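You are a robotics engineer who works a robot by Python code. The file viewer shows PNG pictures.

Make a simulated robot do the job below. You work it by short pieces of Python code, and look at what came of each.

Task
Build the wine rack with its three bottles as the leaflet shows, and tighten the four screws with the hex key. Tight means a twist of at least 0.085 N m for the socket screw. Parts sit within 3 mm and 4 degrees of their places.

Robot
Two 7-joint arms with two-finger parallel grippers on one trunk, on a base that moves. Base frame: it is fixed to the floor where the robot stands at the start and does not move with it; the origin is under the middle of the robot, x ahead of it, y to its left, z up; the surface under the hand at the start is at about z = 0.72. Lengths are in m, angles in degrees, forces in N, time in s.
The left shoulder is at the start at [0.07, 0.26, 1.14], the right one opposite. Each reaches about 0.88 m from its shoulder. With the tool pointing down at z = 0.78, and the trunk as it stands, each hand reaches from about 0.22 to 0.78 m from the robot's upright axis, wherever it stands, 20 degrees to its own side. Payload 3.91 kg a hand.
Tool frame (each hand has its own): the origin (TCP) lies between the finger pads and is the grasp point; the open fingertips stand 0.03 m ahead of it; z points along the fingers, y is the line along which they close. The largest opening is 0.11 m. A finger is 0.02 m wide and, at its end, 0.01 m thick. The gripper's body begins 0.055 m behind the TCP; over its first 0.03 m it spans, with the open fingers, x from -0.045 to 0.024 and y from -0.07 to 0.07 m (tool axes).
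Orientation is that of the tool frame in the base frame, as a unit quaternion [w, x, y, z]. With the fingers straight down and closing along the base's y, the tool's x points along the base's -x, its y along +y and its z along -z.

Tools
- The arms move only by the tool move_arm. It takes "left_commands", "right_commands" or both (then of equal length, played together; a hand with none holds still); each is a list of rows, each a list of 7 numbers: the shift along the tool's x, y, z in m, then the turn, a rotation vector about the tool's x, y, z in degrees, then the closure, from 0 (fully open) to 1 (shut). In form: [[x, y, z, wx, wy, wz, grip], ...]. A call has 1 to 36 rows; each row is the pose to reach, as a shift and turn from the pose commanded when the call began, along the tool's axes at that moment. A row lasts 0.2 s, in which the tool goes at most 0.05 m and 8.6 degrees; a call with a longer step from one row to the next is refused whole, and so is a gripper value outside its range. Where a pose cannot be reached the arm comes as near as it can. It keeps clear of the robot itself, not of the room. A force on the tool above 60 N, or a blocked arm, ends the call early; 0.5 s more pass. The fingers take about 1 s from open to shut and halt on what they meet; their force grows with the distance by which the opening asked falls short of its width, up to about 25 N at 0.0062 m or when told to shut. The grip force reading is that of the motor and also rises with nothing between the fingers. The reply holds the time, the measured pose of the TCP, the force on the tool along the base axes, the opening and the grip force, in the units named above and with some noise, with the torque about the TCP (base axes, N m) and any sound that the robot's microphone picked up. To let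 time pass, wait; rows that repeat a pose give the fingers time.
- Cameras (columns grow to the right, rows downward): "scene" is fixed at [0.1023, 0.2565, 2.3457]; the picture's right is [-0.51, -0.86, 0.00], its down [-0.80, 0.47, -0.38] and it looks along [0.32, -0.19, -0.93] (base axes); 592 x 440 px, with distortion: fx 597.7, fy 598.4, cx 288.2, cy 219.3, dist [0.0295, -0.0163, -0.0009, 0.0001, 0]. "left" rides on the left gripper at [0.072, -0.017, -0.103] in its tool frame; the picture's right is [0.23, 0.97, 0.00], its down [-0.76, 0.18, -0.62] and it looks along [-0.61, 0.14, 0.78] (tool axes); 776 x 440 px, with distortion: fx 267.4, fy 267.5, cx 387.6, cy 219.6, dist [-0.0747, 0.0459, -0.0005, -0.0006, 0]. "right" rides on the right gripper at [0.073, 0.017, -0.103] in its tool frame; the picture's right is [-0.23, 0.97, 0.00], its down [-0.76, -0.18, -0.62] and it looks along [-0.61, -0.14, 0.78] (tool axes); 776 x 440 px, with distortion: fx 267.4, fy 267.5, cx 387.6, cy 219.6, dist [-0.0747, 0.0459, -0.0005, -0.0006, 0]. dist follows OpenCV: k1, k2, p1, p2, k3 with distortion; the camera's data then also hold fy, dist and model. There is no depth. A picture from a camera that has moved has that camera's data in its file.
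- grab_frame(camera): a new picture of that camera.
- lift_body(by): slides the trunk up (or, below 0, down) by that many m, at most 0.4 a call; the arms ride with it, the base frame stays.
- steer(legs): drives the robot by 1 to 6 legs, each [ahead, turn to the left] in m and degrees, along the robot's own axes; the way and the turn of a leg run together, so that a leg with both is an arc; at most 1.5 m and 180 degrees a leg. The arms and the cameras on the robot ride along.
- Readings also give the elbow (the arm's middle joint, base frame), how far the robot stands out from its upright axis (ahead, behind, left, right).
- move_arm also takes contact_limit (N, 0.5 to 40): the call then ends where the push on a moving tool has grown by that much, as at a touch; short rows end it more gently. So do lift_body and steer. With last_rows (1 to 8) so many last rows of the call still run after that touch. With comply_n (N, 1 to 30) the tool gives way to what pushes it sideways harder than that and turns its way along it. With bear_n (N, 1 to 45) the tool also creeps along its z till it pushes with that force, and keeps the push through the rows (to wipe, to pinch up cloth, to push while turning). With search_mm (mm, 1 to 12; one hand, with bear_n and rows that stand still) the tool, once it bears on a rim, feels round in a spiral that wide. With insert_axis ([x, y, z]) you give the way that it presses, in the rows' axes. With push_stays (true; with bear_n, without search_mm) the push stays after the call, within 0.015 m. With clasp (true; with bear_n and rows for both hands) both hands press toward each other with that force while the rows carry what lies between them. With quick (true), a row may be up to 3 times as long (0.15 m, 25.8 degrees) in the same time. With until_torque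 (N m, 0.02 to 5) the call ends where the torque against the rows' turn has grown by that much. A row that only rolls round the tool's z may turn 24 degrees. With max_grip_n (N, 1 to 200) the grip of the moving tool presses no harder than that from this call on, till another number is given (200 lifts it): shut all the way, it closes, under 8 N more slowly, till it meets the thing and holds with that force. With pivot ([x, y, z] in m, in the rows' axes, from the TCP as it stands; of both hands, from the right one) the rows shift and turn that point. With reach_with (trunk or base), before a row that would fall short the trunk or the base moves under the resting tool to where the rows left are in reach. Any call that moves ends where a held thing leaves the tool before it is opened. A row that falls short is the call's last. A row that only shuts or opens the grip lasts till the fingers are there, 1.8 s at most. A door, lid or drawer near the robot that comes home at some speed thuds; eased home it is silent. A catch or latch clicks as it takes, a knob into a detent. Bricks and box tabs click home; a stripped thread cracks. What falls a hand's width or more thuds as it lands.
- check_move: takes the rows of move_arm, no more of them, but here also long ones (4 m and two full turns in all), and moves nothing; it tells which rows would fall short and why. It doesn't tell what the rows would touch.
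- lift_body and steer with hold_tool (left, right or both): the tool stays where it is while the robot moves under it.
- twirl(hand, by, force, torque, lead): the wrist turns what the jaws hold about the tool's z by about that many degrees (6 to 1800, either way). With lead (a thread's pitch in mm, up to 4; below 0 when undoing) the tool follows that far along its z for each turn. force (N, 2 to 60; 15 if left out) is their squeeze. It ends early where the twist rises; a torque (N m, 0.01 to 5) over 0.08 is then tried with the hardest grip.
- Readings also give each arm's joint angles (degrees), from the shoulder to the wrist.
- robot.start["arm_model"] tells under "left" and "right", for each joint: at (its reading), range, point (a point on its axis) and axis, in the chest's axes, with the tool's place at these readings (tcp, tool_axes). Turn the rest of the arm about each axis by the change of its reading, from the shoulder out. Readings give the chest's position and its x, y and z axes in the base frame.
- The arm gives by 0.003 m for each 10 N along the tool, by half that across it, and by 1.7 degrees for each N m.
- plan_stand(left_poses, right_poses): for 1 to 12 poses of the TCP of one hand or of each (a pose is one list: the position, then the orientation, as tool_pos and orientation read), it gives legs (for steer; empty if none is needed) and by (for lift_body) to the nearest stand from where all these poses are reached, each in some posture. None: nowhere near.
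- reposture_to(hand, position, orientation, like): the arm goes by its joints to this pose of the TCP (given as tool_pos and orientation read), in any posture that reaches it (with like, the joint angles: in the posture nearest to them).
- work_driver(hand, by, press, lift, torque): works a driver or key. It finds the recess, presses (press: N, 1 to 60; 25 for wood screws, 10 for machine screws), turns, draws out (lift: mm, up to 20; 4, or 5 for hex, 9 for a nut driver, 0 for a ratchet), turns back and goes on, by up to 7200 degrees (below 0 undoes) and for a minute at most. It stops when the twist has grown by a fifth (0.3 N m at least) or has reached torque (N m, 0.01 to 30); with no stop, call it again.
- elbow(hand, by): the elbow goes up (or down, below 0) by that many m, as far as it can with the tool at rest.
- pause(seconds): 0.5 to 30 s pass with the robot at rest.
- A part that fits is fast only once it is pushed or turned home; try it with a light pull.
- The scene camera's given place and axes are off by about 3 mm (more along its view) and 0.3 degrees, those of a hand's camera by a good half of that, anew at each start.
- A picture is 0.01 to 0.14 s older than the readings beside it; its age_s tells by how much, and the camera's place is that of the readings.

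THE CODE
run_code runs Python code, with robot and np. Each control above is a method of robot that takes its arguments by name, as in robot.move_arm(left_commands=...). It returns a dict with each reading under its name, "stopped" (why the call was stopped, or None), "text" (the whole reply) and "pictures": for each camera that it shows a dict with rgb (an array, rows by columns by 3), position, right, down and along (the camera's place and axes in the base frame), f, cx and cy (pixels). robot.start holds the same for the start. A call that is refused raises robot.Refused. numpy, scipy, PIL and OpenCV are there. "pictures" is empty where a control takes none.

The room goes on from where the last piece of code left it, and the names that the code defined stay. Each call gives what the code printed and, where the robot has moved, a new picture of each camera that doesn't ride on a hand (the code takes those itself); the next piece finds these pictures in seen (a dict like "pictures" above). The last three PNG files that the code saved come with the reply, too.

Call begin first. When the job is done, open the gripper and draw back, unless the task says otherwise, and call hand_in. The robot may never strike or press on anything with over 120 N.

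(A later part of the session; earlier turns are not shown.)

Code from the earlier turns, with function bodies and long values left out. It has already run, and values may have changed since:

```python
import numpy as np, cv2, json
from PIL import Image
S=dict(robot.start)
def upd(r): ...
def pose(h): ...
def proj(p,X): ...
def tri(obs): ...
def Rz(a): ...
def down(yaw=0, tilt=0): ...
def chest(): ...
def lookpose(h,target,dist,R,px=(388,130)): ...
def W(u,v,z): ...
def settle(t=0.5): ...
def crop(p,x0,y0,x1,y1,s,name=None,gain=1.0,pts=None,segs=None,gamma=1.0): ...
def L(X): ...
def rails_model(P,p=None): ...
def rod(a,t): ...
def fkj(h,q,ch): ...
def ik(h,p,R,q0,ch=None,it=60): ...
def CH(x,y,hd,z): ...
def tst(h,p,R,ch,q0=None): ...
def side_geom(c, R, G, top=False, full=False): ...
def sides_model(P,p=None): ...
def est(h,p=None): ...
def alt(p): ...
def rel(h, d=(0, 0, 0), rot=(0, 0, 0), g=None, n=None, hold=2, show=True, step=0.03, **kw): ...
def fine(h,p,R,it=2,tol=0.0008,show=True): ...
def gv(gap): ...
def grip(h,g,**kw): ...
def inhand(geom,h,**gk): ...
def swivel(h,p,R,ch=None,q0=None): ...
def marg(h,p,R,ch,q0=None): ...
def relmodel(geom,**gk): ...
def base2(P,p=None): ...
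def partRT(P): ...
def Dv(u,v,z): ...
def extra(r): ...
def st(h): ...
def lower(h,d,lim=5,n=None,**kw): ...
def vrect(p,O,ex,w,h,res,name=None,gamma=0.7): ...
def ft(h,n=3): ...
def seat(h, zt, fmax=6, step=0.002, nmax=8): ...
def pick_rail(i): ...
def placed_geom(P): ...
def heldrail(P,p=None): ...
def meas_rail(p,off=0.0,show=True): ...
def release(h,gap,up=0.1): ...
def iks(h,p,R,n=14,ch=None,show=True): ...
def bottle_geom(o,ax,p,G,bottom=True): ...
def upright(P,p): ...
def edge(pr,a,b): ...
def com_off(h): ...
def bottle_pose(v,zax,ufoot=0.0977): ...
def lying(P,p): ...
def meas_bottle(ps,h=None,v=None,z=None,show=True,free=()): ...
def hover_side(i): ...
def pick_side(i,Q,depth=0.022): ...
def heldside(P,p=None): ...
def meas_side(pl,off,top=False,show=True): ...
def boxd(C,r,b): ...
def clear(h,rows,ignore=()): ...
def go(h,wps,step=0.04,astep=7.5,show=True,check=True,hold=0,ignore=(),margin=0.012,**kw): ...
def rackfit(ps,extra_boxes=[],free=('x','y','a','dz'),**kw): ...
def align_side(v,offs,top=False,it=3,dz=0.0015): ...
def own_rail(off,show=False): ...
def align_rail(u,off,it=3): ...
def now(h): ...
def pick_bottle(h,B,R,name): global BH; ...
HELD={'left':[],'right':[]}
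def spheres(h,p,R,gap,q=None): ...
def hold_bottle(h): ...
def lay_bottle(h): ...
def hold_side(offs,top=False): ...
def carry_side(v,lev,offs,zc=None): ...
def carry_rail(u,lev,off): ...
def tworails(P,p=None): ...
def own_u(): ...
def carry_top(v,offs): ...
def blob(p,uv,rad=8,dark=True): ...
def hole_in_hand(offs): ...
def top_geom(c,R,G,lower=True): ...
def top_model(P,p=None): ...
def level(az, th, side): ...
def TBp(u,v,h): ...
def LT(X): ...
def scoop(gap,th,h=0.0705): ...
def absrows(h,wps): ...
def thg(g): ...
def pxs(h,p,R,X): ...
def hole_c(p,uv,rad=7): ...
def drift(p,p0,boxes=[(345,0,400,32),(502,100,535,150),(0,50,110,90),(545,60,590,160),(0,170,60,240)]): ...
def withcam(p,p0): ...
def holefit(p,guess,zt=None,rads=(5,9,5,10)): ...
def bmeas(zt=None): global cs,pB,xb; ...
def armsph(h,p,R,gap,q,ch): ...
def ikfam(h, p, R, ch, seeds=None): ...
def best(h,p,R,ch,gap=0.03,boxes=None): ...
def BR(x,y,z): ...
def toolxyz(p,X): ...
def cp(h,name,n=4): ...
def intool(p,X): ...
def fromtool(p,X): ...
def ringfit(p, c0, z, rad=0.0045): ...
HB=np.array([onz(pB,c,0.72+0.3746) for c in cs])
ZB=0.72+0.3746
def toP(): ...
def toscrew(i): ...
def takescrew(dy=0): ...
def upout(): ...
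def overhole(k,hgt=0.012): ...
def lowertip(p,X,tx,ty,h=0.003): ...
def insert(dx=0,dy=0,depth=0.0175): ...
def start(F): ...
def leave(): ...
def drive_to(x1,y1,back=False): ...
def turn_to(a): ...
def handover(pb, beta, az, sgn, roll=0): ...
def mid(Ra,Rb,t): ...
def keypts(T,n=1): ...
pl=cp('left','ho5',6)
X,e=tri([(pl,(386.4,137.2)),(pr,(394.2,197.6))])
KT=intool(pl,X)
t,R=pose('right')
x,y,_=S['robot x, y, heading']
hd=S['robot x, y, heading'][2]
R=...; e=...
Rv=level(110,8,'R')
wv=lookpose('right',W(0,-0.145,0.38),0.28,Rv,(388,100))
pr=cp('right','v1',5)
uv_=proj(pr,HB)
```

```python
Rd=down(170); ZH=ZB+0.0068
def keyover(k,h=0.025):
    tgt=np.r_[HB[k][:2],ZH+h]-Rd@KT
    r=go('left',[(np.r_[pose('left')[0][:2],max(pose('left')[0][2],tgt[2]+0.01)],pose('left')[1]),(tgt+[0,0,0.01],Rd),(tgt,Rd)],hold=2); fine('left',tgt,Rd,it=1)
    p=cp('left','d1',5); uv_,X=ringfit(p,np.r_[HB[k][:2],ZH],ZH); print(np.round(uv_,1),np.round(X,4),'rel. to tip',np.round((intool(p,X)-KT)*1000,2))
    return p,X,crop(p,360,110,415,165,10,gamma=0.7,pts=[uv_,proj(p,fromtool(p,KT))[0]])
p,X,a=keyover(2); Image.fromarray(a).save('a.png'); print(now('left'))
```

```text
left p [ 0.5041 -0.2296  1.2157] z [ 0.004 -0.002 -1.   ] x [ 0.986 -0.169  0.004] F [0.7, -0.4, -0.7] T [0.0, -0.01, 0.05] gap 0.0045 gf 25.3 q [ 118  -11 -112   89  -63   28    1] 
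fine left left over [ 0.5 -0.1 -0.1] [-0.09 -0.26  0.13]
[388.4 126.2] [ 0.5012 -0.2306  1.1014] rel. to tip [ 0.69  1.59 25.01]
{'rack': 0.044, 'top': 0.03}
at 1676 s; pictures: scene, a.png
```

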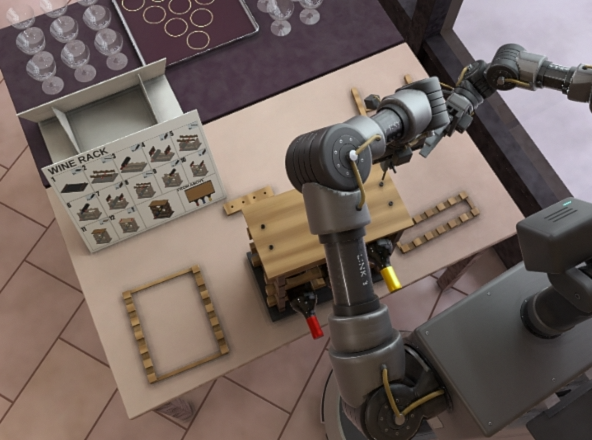

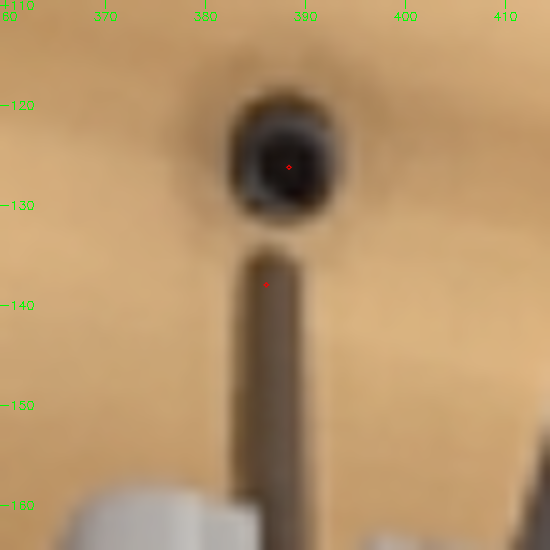

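```python
def keydown(p,X,h=0.005):
    d=intool(p,X)-KT; rel('left',p['T'][1]@np.array([d[0],d[1],d[2]-h]),n=3,hold=3,show=False)
    p=cp('left','d2',5); print('head rel. to tip',np.round((intool(p,X)-KT)*1000,2),'lean',np.round(p['T'][1][:,2],3))
    d=intool(p,X); ring=proj(p,fromtool(p,[[KT[0]+0.0044*np.cos(a),KT[1]+0.0044*np.sin(a),d[2]] for a in np.arange(0,6.28,0.5236)]))
    return p,crop(p,365,115,410,160,12,gamma=0.7,pts=ring)
def sideview(k,name='v2',s=9):
    pr=cp('right',name,5); uv_=proj(pr,HB[k])[0]; x0,y0=int(uv_[0]),int(uv_[1]); q=dict(pr)
    im=crop(pr,x0-40,max(y0-28,0),x0+20,max(y0-28,0)+60,s,gamma=0.8); return np.ascontiguousarray(np.rot90(im,-1))
KT[1]=0.0001
p,a=keydown(p,X+[0,0.0003,0]); b=sideview(2); Image.fromarray(np.hstack([a,b])).save('a.png')
```

```text
head rel. to tip [ 0.14 -0.39  6.04] lean [-0.005  0.001 -1.   ]
at 1679 s; pictures: scene, a.png
```

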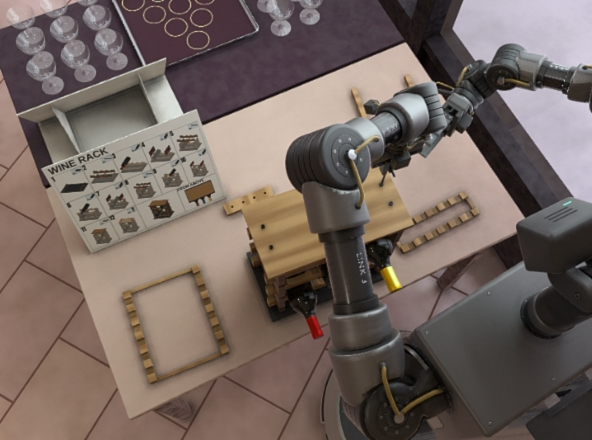

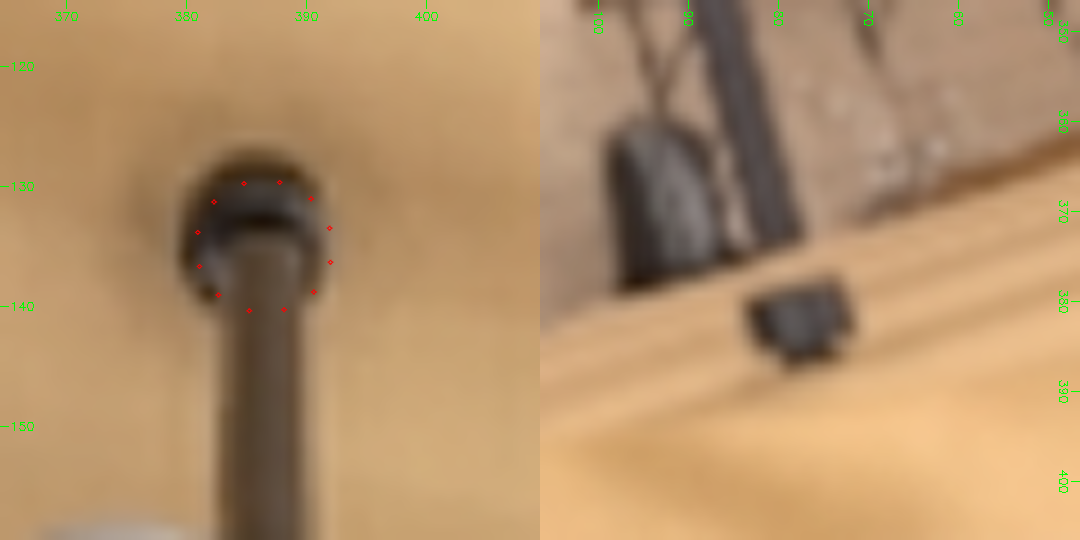

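```python
rel('left',p['T'][1]@np.array([0,-0.0006,0]),n=1,hold=2,show=False)
r=upd(robot.work_driver(hand='left',by=1200,press=10,lift=5,torque=0.13)); print(r['stopped']); print(r['text'][r['text'].find('chest axes'):]); st('left')
F,T=ft('left',2); p=cp('left','d3',5); a=crop(p,365,115,410,160,12,gamma=0.7); b=sideview(2); Image.fromarray(np.hstack([a,b])).save('a.png')
print('tip',np.round(L(fromtool(p,KT))*1000,1),'hole',np.round(L(HB[2])*1000,1))
```

```text
None
chest axes: [[0.9999, 0.0112, -0.0002], [-0.0112, 0.9999, 0.0], [0.0002, 0.0, 1.0]]
turned: 464.0
left p [ 0.502  -0.2305  1.1962] z [-0.007 -0.003 -1.   ] x [ 0.417 -0.909 -0.   ] F [0.5, 0.3, -0.7] T [0.0, 0.01, -0.01] gap 0.0045 gf 24.6 q [ 124  -14 -124   92  -45   32  -47] 
tcp [  27.4 -146.5  475.5] F [-0.2  0.3 -0.4] T [-0.03 -0.01  0.01]
tip [  26.6 -146.3  385. ] hole [  26.9 -145.1  374.6]
at 1741 s; pictures: scene, a.png
```

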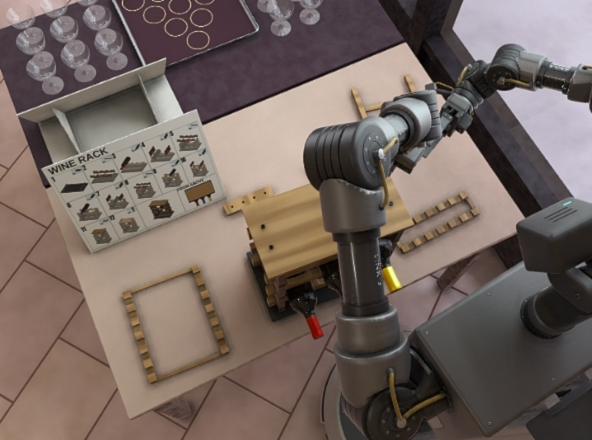

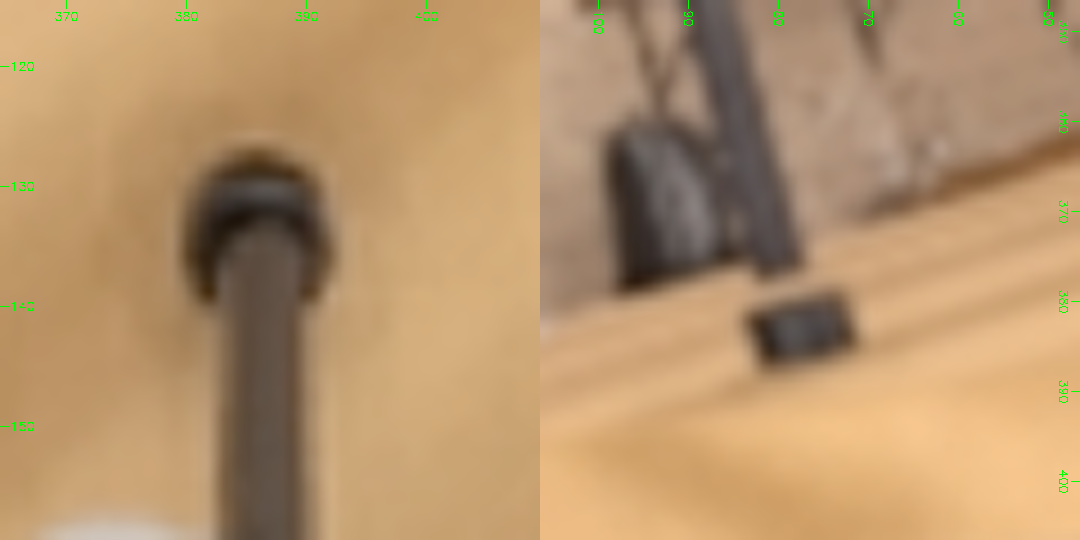

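```python
def upright(dz=0.002,dx=0,dy=0):
    t,R=est('left'); tip=t+R@KT; yaw=np.degrees(np.arctan2(-R[1,0],-R[0,0])); R2=down(yaw)
    fine('left',tip+[0,0,dz]+R2@np.array([dx,dy,0])-R2@KT,R2,it=1)
def drive(k,by=1200,torque=0.13,side=True):
    global r,p
    r=upd(robot.work_driver(hand='left',by=by,press=10,lift=5,torque=torque)); print('stopped:',r['stopped']); print(r['text'][r['text'].find('chest axes'):].split('\n',1)[1]); st('left')
    F,T=ft('left',2); p=cp('left','d3',5); a=crop(p,365,115,410,160,12,gamma=0.7)
    Image.fromarray(np.hstack([a,sideview(k)]) if side else a).save('a.png')
    print('tip',np.round(L(fromtool(p,KT))*1000,1),'hole',np.round(L(HB[k])*1000,1))
upright(0.002); drive(2)
```

```text
fine left left over [ 1.6 -0.4  1.3] [ 0.11 -0.27  0.04]
stopped: the twist has grown
turned: 183.0
stopped: the twist has grown
left p [ 0.5005 -0.231   1.1876] z [ 0.004 -0.002 -1.   ] x [ 0.664 -0.748  0.004] F [0.0, 0.7, 1.5] T [0.07, 0.02, 0.05] gap 0.0045 gf 25.6 q [ 122  -14 -121   92  -50   29  -32] STOP: the twist has grown
tcp [  25.7 -146.5  468. ] F [-0.2  0.4  0.8] T [0.06 0.   0.01]
tip [  25.8 -146.2  377.5] hole [  26.9 -145.1  374.6]
at 1775 s; pictures: scene, a.png
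```

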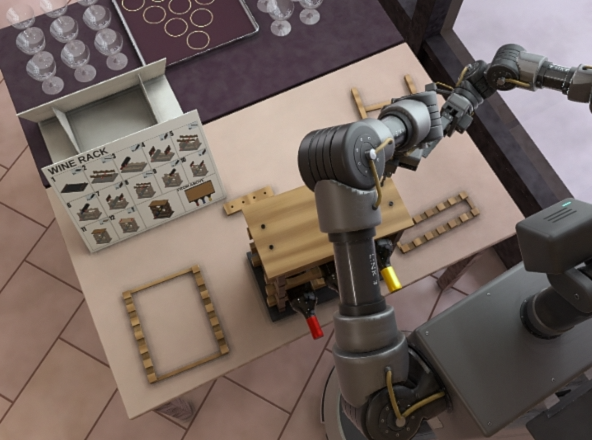

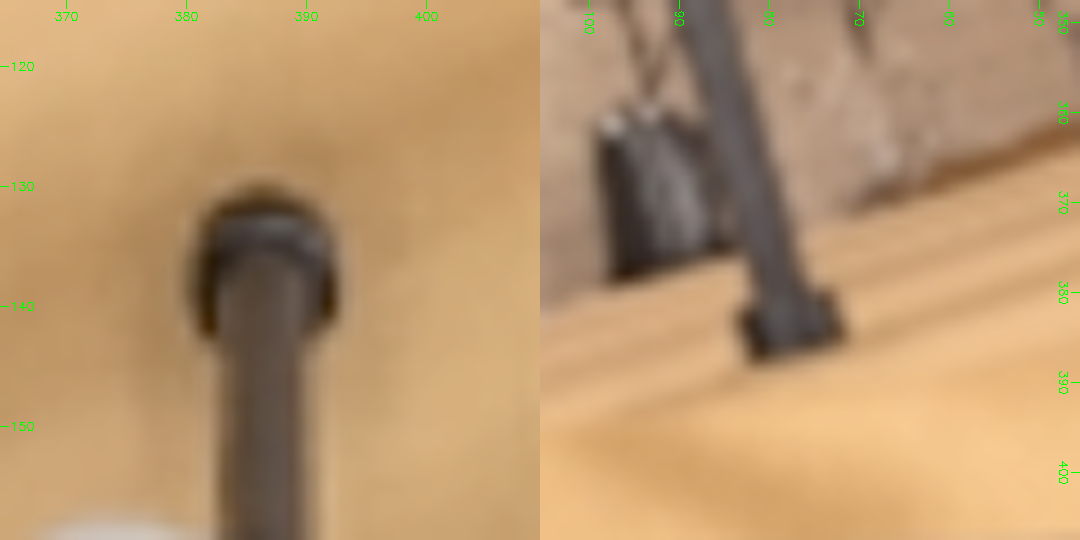

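```python
def tz(n=8):
    T=[];F=[]
    for i in range(n):
        settle(); T.append(S['left_ft_torque']); F.append(S['left_mean force'])
    T=np.array(T); F=np.mean(F,0); t,R=pose('left'); lever=np.cross(R@KT,F)[2]
    return float(T[:,2].mean()-lever),float(T[:,2].std()/np.sqrt(n)),F,np.degrees(np.arctan2(-R[1,0],-R[0,0]))
def turnkey(a,dz=0):
    rows=[[0,0,dz*i/2,0,0,a*i/2,1.0] for i in (1,2,2)]; r=upd(robot.move_arm(left_commands=rows)); extra(r)
print(tz())
turnkey(0,0.001); print(tz(4))
for i in range(8):
    turnkey(2.0); m=tz(5); print(np.round(m[0],3),np.round(m[1],3),np.round(m[2],1),round(m[3],1),S['left_finger_gap'])
    if m[0]>0.09: break
```

```text
(-0.005015937283199299, 0.007288689868556626, array([0.0813, 0.37  , 0.8787]), np.float64(131.5857409212999))
(0.002425340992472135, 0.00414578098794425, array([-0.1   ,  0.395 ,  3.0325]), np.float64(131.5857409212999))
0.038 0.006 [0.1 0.1 3.1] 129.6 0.0045
0.09 0.008 [-0.7  0.9  3.1] 127.5 0.0045
0.118 0.009 [0.  0.2 3. ] 125.7 0.0045
at 1792 s; pictures: scene
```

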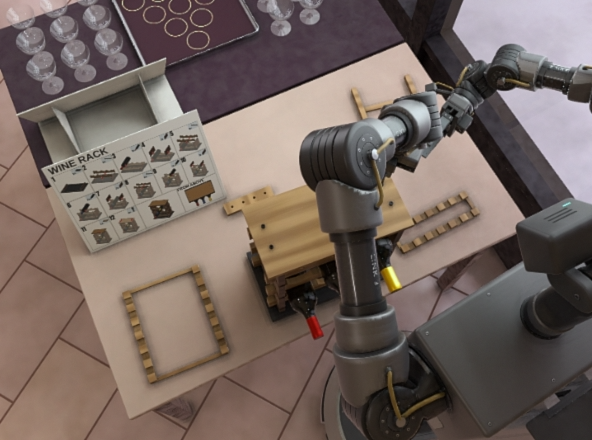

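```python
turnkey(1.0); m=tz(12); print(np.round(m[0],3),np.round(m[1],3),np.round(m[2],1),round(m[3],1),S['left_finger_gap'])
TQ={2:m[0]}
def keyout(back):
    turnkey(-back); m=tz(4); print('unwound',np.round(m[0],3),np.round(m[2],1))
    r=rel('left',(0,0,0.012),n=8,hold=1,contact_limit=6,show=False); assert r['stopped'] is None
    r=rel('left',(0,0,0.015),n=1,hold=1)
keyout(6.5); p=cp('left','d4',5); a=crop(p,360,110,415,165,10,gamma=0.7,pts=proj(p,fromtool(p,KT))); b=sideview(2); Image.fromarray(np.hstack([a[:540],b])).save('a.png')
```

```text
0.109 0.006 [-0.2  0.3  3.1] 124.8 0.0045
unwound -0.01 [-0.6  0.7  5.2]
left p [ 0.4999 -0.2302  1.2143] z [ 0.004  0.    -1.   ] x [ 0.654 -0.757  0.003] F [-0.2, -0.3, -0.3] T [0.02, 0.0, -0.01] gap 0.0045 gf 25.0 q [ 124  -13 -120   91  -51   32  -33]
at 1805 s; pictures: scene, a.png
```

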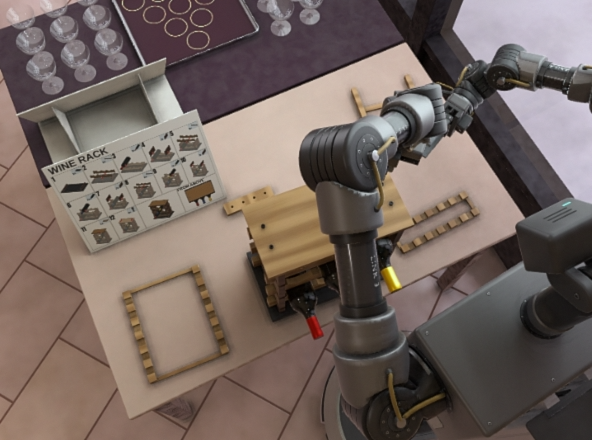

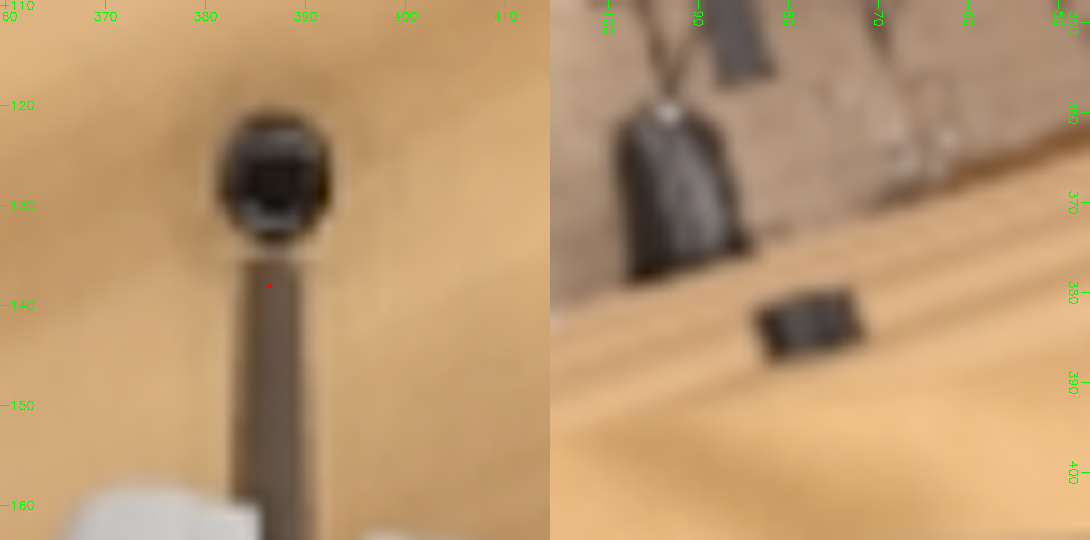

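```python
p,X,a=keyover(0); p,b=keydown(p,X); c=sideview(0); Image.fromarray(np.hstack([a[:540],b,c])).save('a.png')
```

```text
left p [ 0.451  -0.2198  1.2184] z [ 0.002 -0.    -1.   ] x [ 0.985 -0.171  0.002] F [-0.1, 1.4, -0.6] T [-0.01, 0.02, 0.02] gap 0.0045 gf 24.5 q [ 122   -9 -110  102  -58   26   12] 
fine left left over [ 0.3 -0.7  0.3] [ 0.06  0.12 -0.13]
[388.6 127.8] [ 0.4501 -0.2217  1.1014] rel. to tip [-0.43  1.73 24.57]
head rel. to tip [ 1.05 -0.91  6.06] lean [ 0.002 -0.001 -1.   ]
at 1810 s; pictures: scene, a.png
```

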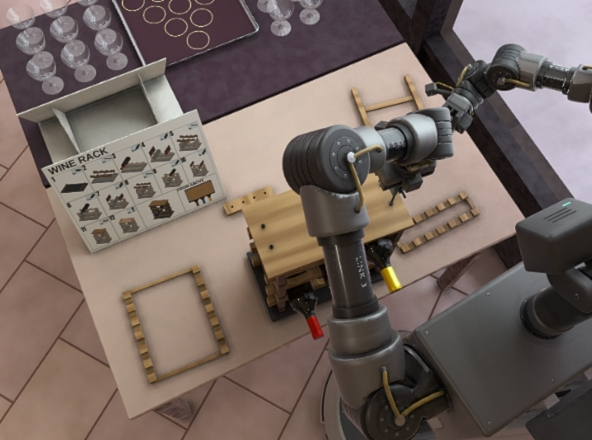

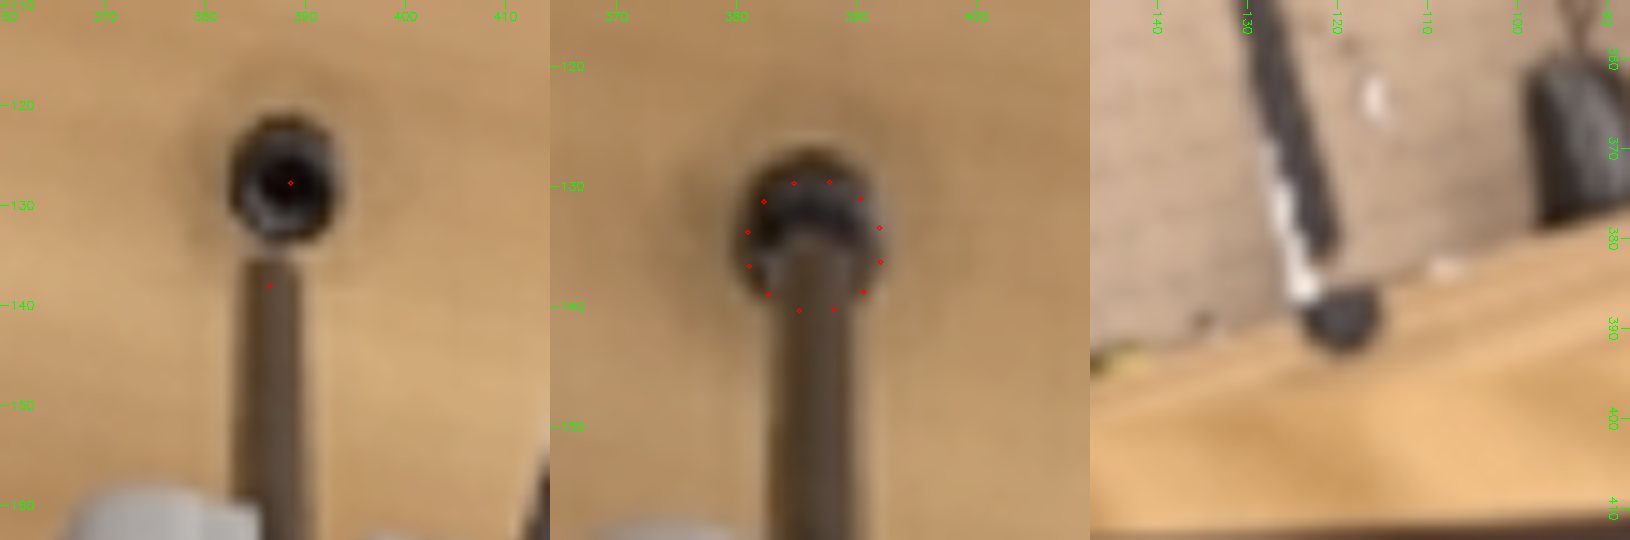

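```python
rel('left',p['T'][1]@np.array([0.0005,-0.0004,0]),n=1,hold=2,show=False)
drive(0,torque=0.14)
if r['stopped'] is None and 'turned' in r and S['left_finger_gap']>0.004:
    print({k:v for k,v in r.items() if not k.startswith(('left','right','chest','pictures','text'))})
```

```text
stopped: None
turned: 464.0
left p [ 0.4489 -0.2214  1.1968] z [-0.011 -0.004 -1.   ] x [-0.939 -0.343  0.012] F [-0.4, 0.3, 0.7] T [-0.06, 0.01, -0.02] gap 0.0045 gf 25.3 q [ 130  -14 -124  104  -38   28 -131] 
tcp [ -25.9 -145.6  476.7] F [-0.1  0.1 -0.2] T [ 0.02 -0.02 -0.02]
tip [ -26.3 -145.8  386.2] hole [ -24.9 -144.9  374.6]
{'stopped': None, 't': 1864.2, 'trunk travel left (down, up)': [-0.895, 0.045], 'robot x, y, heading': [0.0322, -0.1707, 0.7], 'stands out': [0.625, 0.284, 0.329, 0.594], 'turned': 464.0}
at 1866 s; pictures: scene, a.png
```

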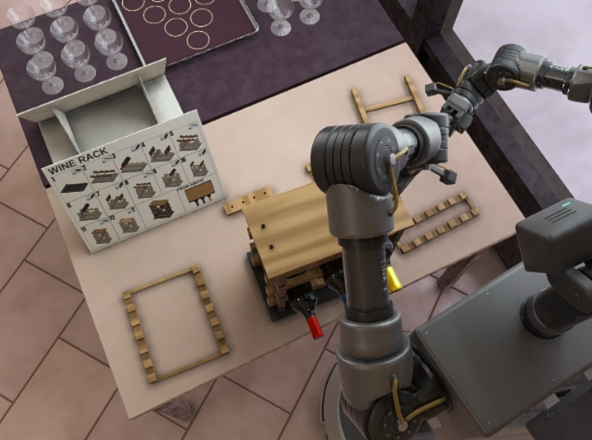

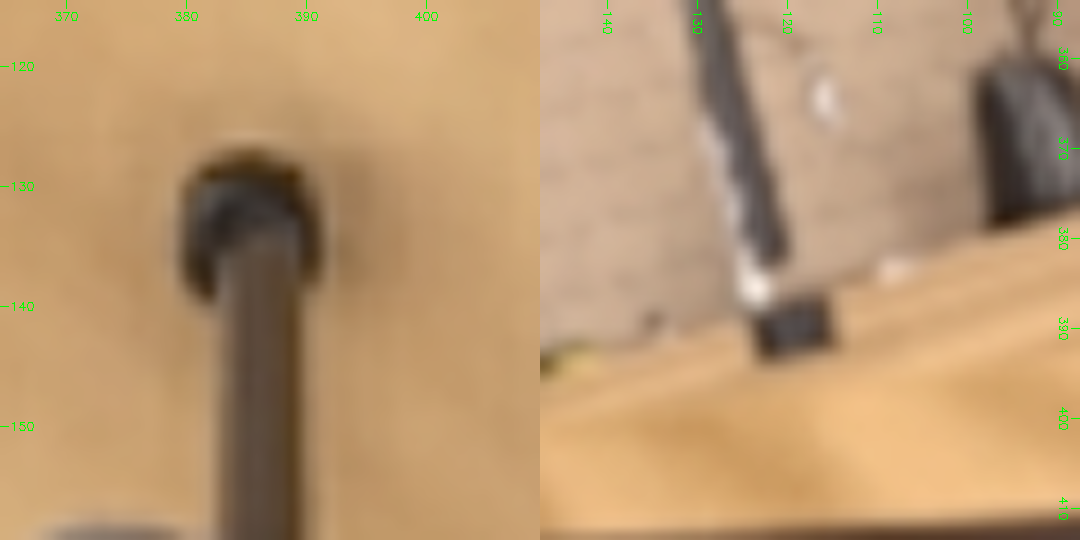

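```python
def aim(k):
    global p,X
    r=rel('left',(0,0,0.02),n=2,hold=0,show=False); t,R=pose('left')
    r=go('left',[(t,mid(R,Rd,0.5)),(t,Rd)],hold=0,show=False)
    p,X,a=keyover(k); p,b=keydown(p,X-p['T'][1]@np.array([0,0.0003,0]),h=0.0055); d=intool(p,X)-KT
    if np.hypot(d[0],d[1]-0.0003)>0.0007: rel('left',p['T'][1]@np.array([d[0],d[1]-0.0003,0])*0.7,n=1,hold=2,show=False)
    Image.fromarray(np.hstack([a[:540],b])).save('b.png')
ZH=ZB+0.0058; aim(0); drive(0,torque=0.14)
```

```text
left p [ 0.4532 -0.2206  1.2148] z [ 0. -0. -1.] x [ 0.985 -0.171  0.   ] F [0.0, -0.3, 0.2] T [-0.03, 0.0, 0.04] gap 0.0045 gf 25.3 q [ 117   -8 -105  101  -67   23    9] 
fine left left over [0.7 0.1 0.1] [-0.03 -0.03 -0.12]
[388.5 126.8] [ 0.4499 -0.2221  1.1004] rel. to tip [ 0.33  1.52 24.81]
head rel. to tip [-0.44 -1.01  5.98] lean [-0.001  0.    -1.   ]
stopped: the twist has grown
turned: 103.0
stopped: the twist has grown
left p [ 0.4479 -0.2216  1.1886] z [-0.011  0.003 -1.   ] x [-0.543 -0.84   0.003] F [0.7, -0.3, 0.2] T [0.04, 0.0, 0.01] gap 0.0045 gf 24.7 q [ 122  -11 -116  103  -52   24  -99] STOP: the twist has grown
tcp [ -26.3 -146.9  468.4] F [ 0.2 -0.1  0.8] T [0.01 0.   0.01]
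tip [ -26.8 -146.6  377.9] hole [ -24.9 -144.9  374.6]
at 1893 s; pictures: scene, b.png, a.png
```

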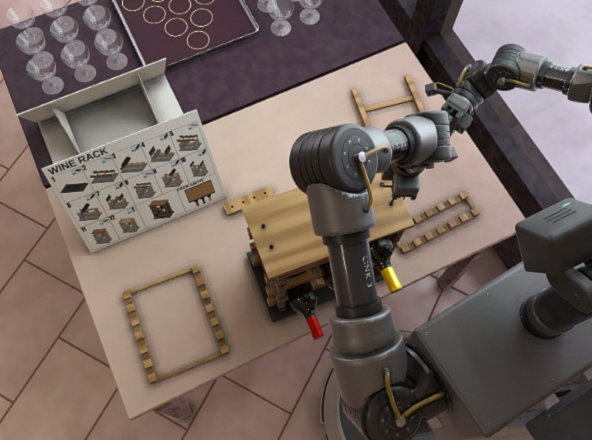

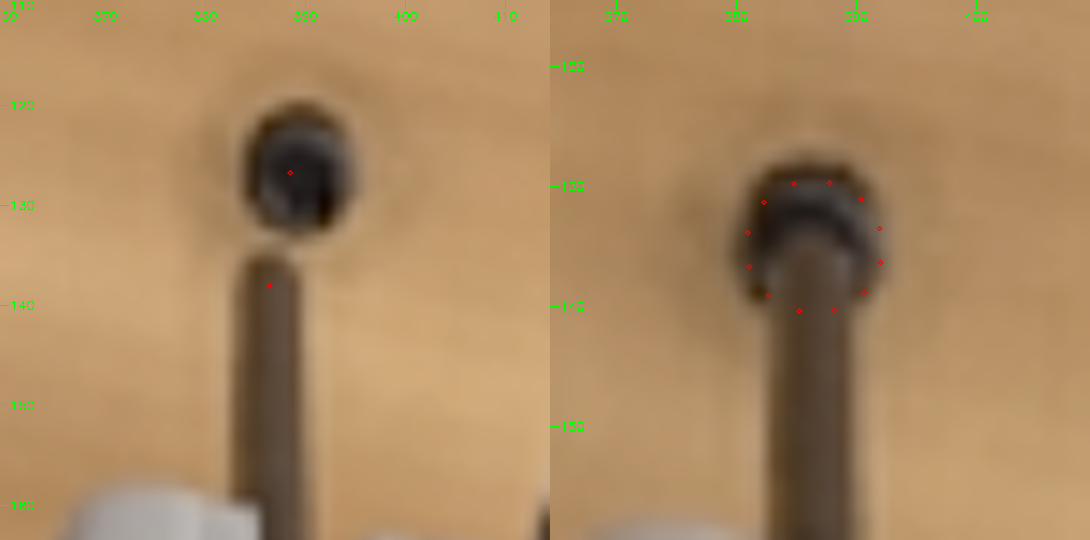

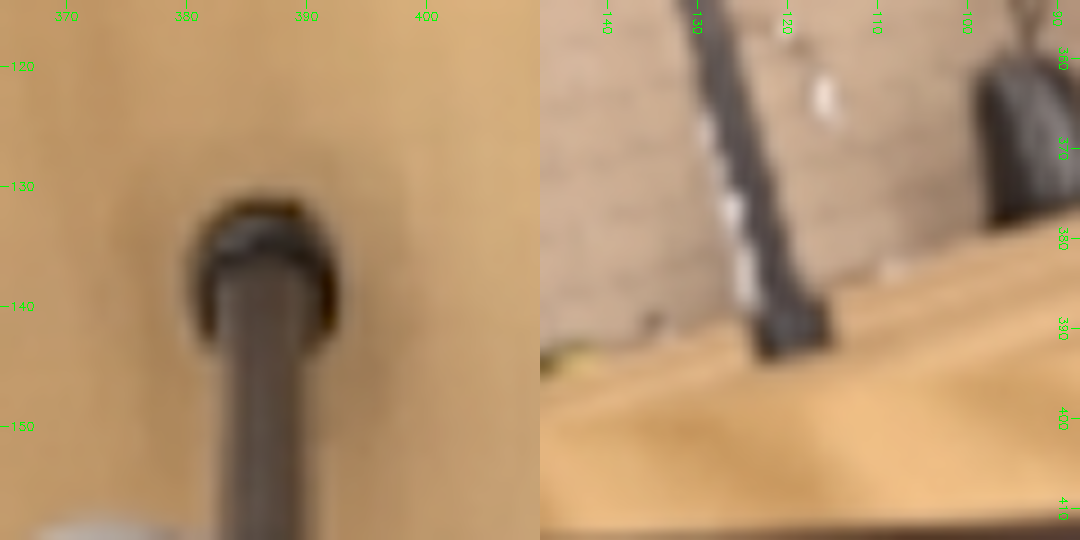

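```python
def check(k,goal=0.13,nmax=9,step=2.0):
    turnkey(0,0.0015); tot=0; log=[]
    for i in range(nmax):
        turnkey(step); tot+=step; m=tz(7); log.append(m[0]); print(tot,np.round(m[0],3),np.round(m[1],3),np.round(m[2],1),round(m[3],1),S['left_finger_gap'])
        if m[0]>goal or (len(log)>3 and m[0]<max(log)-0.035): break
    TQ[k]=m[0]; return m[0]
v=check(0)
```

```text
2.0 0.105 0.006 [-0.9 -0.5  5.2] 55.4 0.0045
4.0 0.123 0.009 [0.3 0.1 5.3] 53.6 0.0045
6.0 0.13 0.008 [-0.6  0.7  5.4] 51.3 0.0045
at 1906 s; pictures: scene
```

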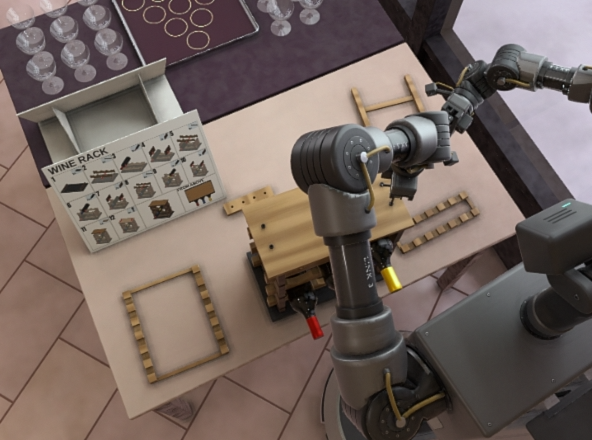

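```python
keyout(3.5); ZH=ZB+0.0068; aim(1); drive(1,torque=0.14,side=False)
```

```text
unwound 0.01 [0.4 0.3 5.5]
left p [ 0.4486 -0.2217  1.2162] z [-0.009 -0.    -1.   ] x [-0.577 -0.817  0.005] F [-0.4, 0.3, 0.5] T [0.0, 0.02, -0.02] gap 0.0045 gf 24.9 q [ 125  -10 -114  102  -53   28 -101] 
left p [0.497  0.0685 1.2186] z [-0.002 -0.002 -1.   ] x [ 0.984 -0.177 -0.002] F [0.6, 0.8, -0.1] T [0.0, 0.01, 0.0] gap 0.0045 gf 25.1 q [ 121   32 -116  118  -70   19  -18] 
fine left left over [-1.3  2.6  0.4] [-0.26  0.12 -0.24]
[385.9 129.4] [0.4977 0.0636 1.1014] rel. to tip [-2.21 -0.11 24.56]
head rel. to tip [-0.46 -1.37  6.34] lean [ 0.003  0.004 -1.   ]
stopped: None
turned: 121.0
left p [0.4968 0.0638 1.1966] z [-0.011 -0.009 -1.   ] x [-0.697 -0.717  0.014] F [-0.1, 0.7, -1.0] T [-0.01, -0.01, 0.0] gap 0.0045 gf 25.2 q [ 119   32 -119  118  -67   17 -141] 
tcp [-25.  143.5 475.1] F [ 0.2  0.2 -0. ] T [ 0.01 -0.    0.  ]
tip [-25.6 143.  384.5] hole [-24.7 144.7 374.6]
at 1979 s; pictures: scene, b.png, a.png
```

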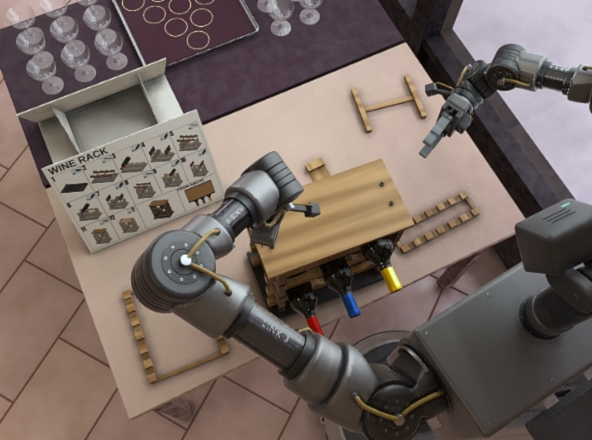

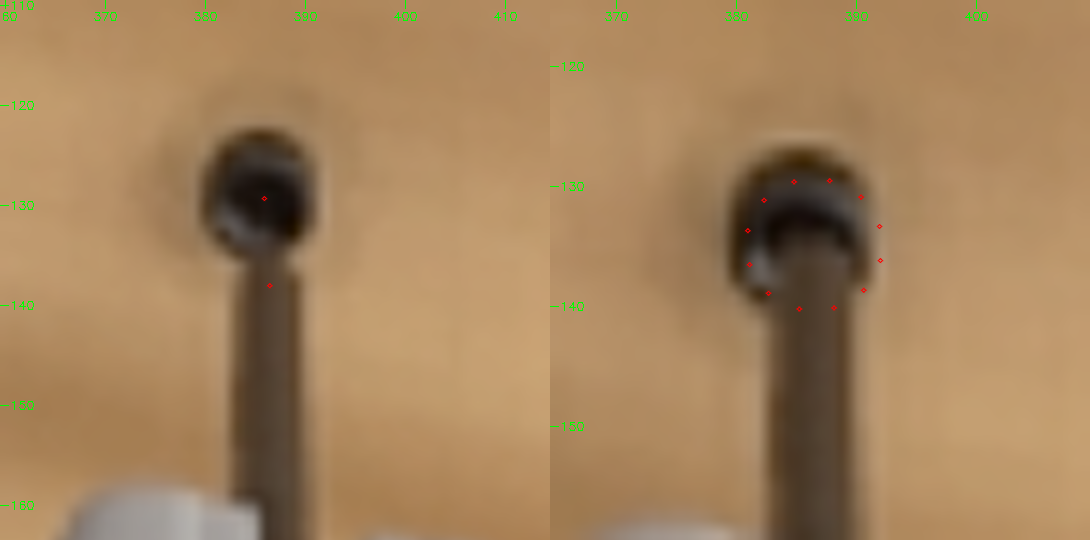

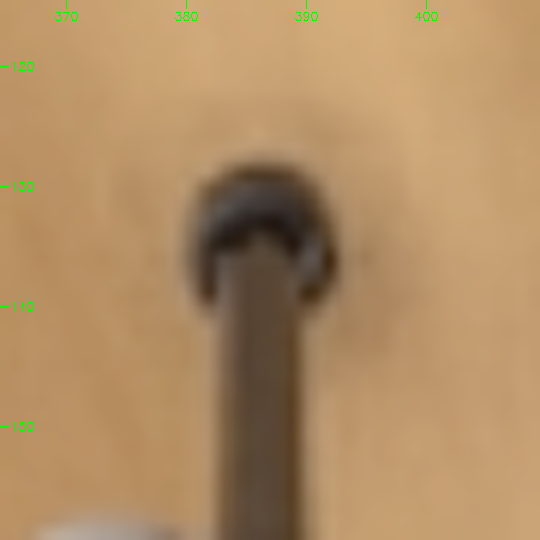

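```python
ZH=ZB+0.0065; aim(1); drive(1,torque=0.14,side=False)
```

```text
left p [0.4973 0.065  1.2175] z [ 0.002  0.002 -1.   ] x [ 0.985 -0.173  0.002] F [1.5, 1.2, -0.4] T [0.0, -0.01, 0.01] gap 0.0045 gf 25.2 q [ 120   32 -115  118  -71   18  -17] 
fine left left over [-0.1  1.1  0.6] [-0.05  0.15  0.01]
[387.1 128.7] [0.4972 0.0636 1.1011] rel. to tip [-1.42  0.72 24.49]
head rel. to tip [-1.46  0.64  4.72] lean [ 0.004  0.001 -1.   ]
stopped: the twist has grown
turned: 109.0
stopped: the twist has grown
left p [0.4975 0.0643 1.189 ] z [ 0.014  0.002 -1.   ] x [0.998 0.068 0.014] F [0.4, -0.7, 1.1] T [0.05, -0.01, 0.0] gap 0.0045 gf 25.3 q [ 116   33 -115  120  -71   14   -2] STOP: the twist has grown
tcp [-25.3 143.4 468.3] F [0.2 0.3 0.5] T [ 0.    0.   -0.01]
tip [-24.6 143.6 377.8] hole [-24.7 144.7 374.6]
at 2040 s; pictures: scene, b.png, a.png
```

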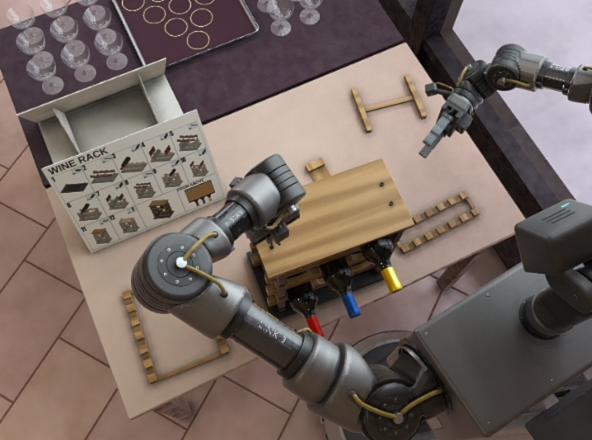

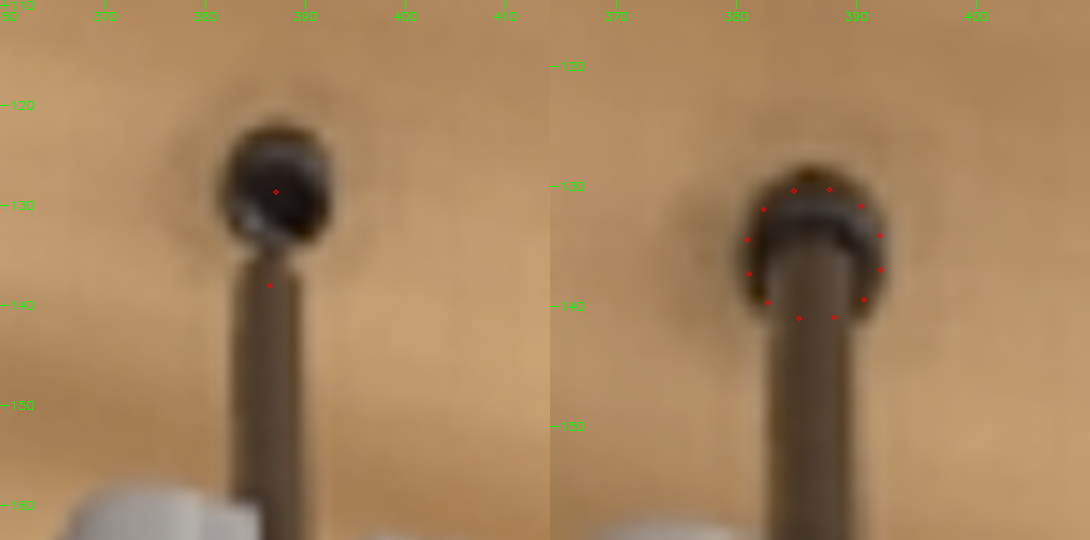

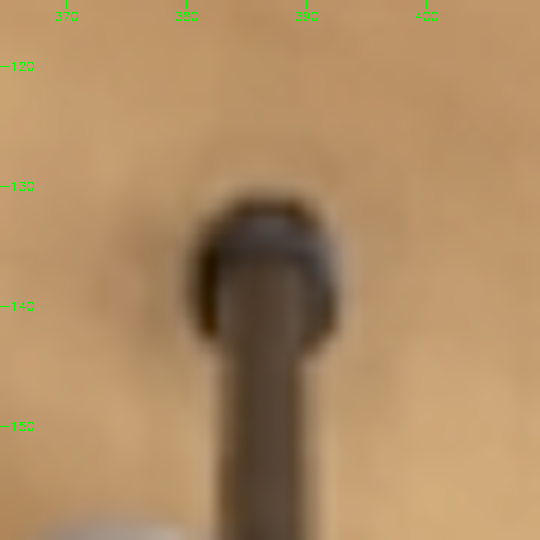

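```python
v=check(1)
```

```text
2.0 0.024 0.006 [-0.   0.6  5.3] -178.3 0.0045
4.0 0.105 0.01 [-0.4 -0.7  2.9] 179.8 0.0045
6.0 0.122 0.006 [0.2 0.6 5.5] 178.1 0.0045
8.0 0.127 0.011 [0.2 0.8 5.4] 175.9 0.0045
10.0 0.145 0.008 [0.2 0.7 5.5] 174.0 0.0045
at 2062 s; pictures: scene
```

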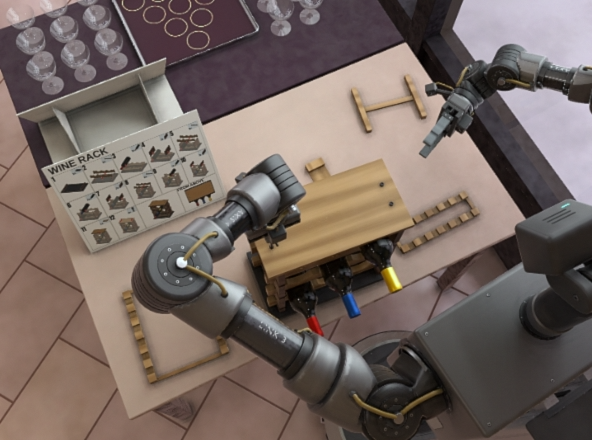

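```python
keyout(3.5); ZH=ZB+0.0068; aim(3); drive(3,torque=0.14,side=False)
```

```text
unwound 0.005 [ 0.8 -0.   5.3]
left p [0.4955 0.0643 1.2153] z [ 0.016  0.004 -1.   ] x [ 0.999 -0.052  0.016] F [-0.1, 0.6, 0.1] T [-0.02, 0.01, 0.0] gap 0.0045 gf 25.6 q [ 119   33 -113  119  -72   17   -9] 
left p [0.5506 0.0572 1.2176] z [-0.002 -0.002 -1.   ] x [ 0.985 -0.171 -0.002] F [-0.1, 0.5, -0.1] T [0.0, 0.02, 0.0] gap 0.0045 gf 24.7 q [ 120   27 -119  105  -69   22  -26] 
fine left left over [ 0.1  0.3 -0.8] [ 0.17 -0.09 -0.12]
[387.5 126.8] [0.549  0.055  1.1014] rel. to tip [-0.26  0.73 25.81]
head rel. to tip [ 0.89 -0.31  5.83] lean [-0.002 -0.004 -1.   ]
stopped: None
turned: 381.0
left p [0.5493 0.0559 1.1968] z [-0.01  -0.007 -1.   ] x [-0.611 -0.791  0.012] F [-0.1, -0.8, 0.4] T [0.03, 0.01, -0.02] gap 0.0045 gf 24.6 q [ 126   22 -135  107  -53   24 -139] 
tcp [ 27.5 144.2 477.1] F [ 0.   0.3 -0.2] T [-0.03 -0.02  0.  ]
tip [ 26.9 144.  386.6] hole [ 27.4 144.5 374.6]
at 2144 s; pictures: scene, b.png, a.png
```

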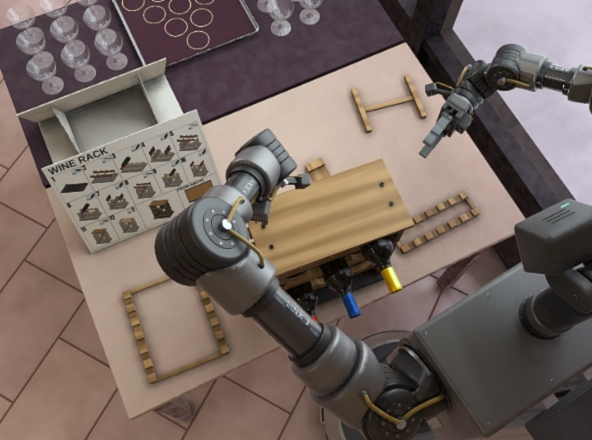

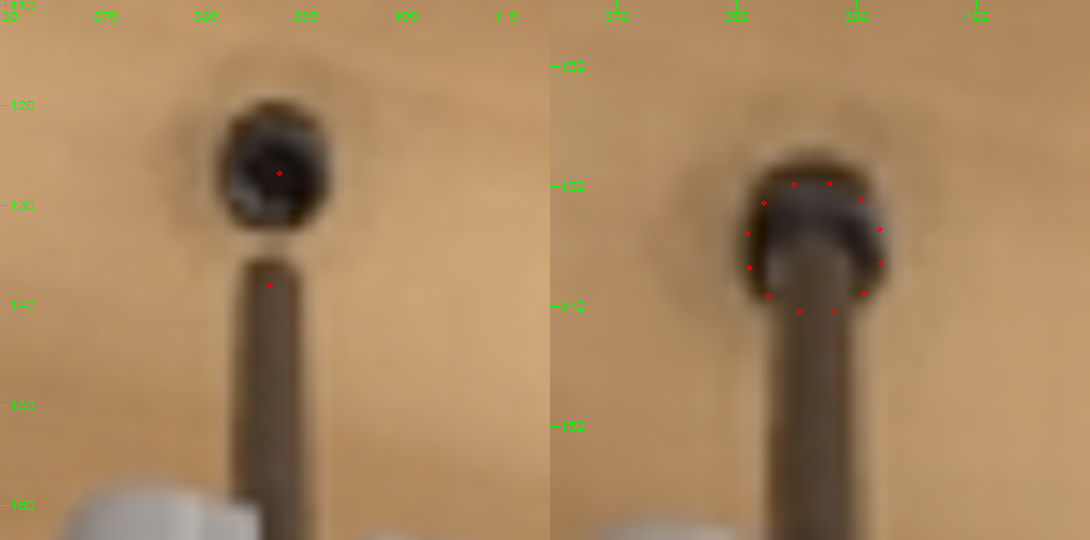

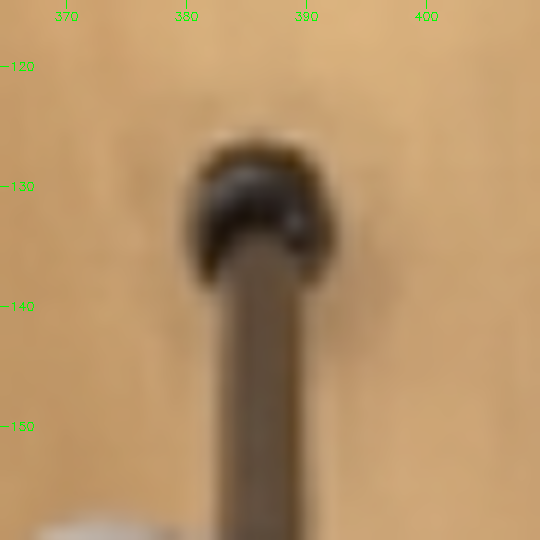

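```python
ZH=ZB+0.006; aim(3); drive(3,torque=0.14,side=False)
if r['stopped']=='the twist has grown': v=check(3)
```

```text
left p [0.5535 0.0562 1.2165] z [-0.002  0.002 -1.   ] x [ 0.986 -0.167 -0.002] F [-0.2, 0.1, 0.5] T [0.05, 0.01, 0.03] gap 0.0045 gf 24.9 q [ 119   27 -118  104  -70   22  -26] 
fine left left over [1.1 0.6 0.2] [-0.18 -0.23  0.08]
[388.2 127. ] [0.5483 0.0548 1.1006] rel. to tip [ 0.19  1.3  24.59]
head rel. to tip [ 0.31 -0.37  5.04] lean [-0.004  0.002 -1.   ]
stopped: the twist has grown
turned: 118.0
stopped: the twist has grown
left p [0.5488 0.0559 1.1882] z [ 0.008 -0.002 -1.   ] x [ 0.996 -0.088  0.008] F [-1.3, -0.2, 0.6] T [-0.09, 0.11, 0.0] gap 0.0045 gf 25.4 q [ 120   26 -125  107  -62   19  -18] STOP: the twist has grown
tcp [ 26.4 143.9 468.4] F [-0.5 -0.8  0.3] T [-0.06  0.06  0.03]
tip [ 26.8 143.7 377.9] hole [ 27.4 144.5 374.6]
2.0 0.051 0.007 [-0.9  0.6  4.9] 173.6 0.0045
4.0 0.122 0.008 [-0.4 -0.5  4.7] 171.3 0.0045
6.0 0.13 0.009 [-0.1  0.2  3. ] 169.4 0.0045
8.0 0.13 0.008 [-0.1  0.   2.9] 167.4 0.0045
10.0 0.143 0.004 [ 1.1 -0.6  3.2] 165.4 0.0045
at 2186 s; pictures: scene, b.png, a.png
```

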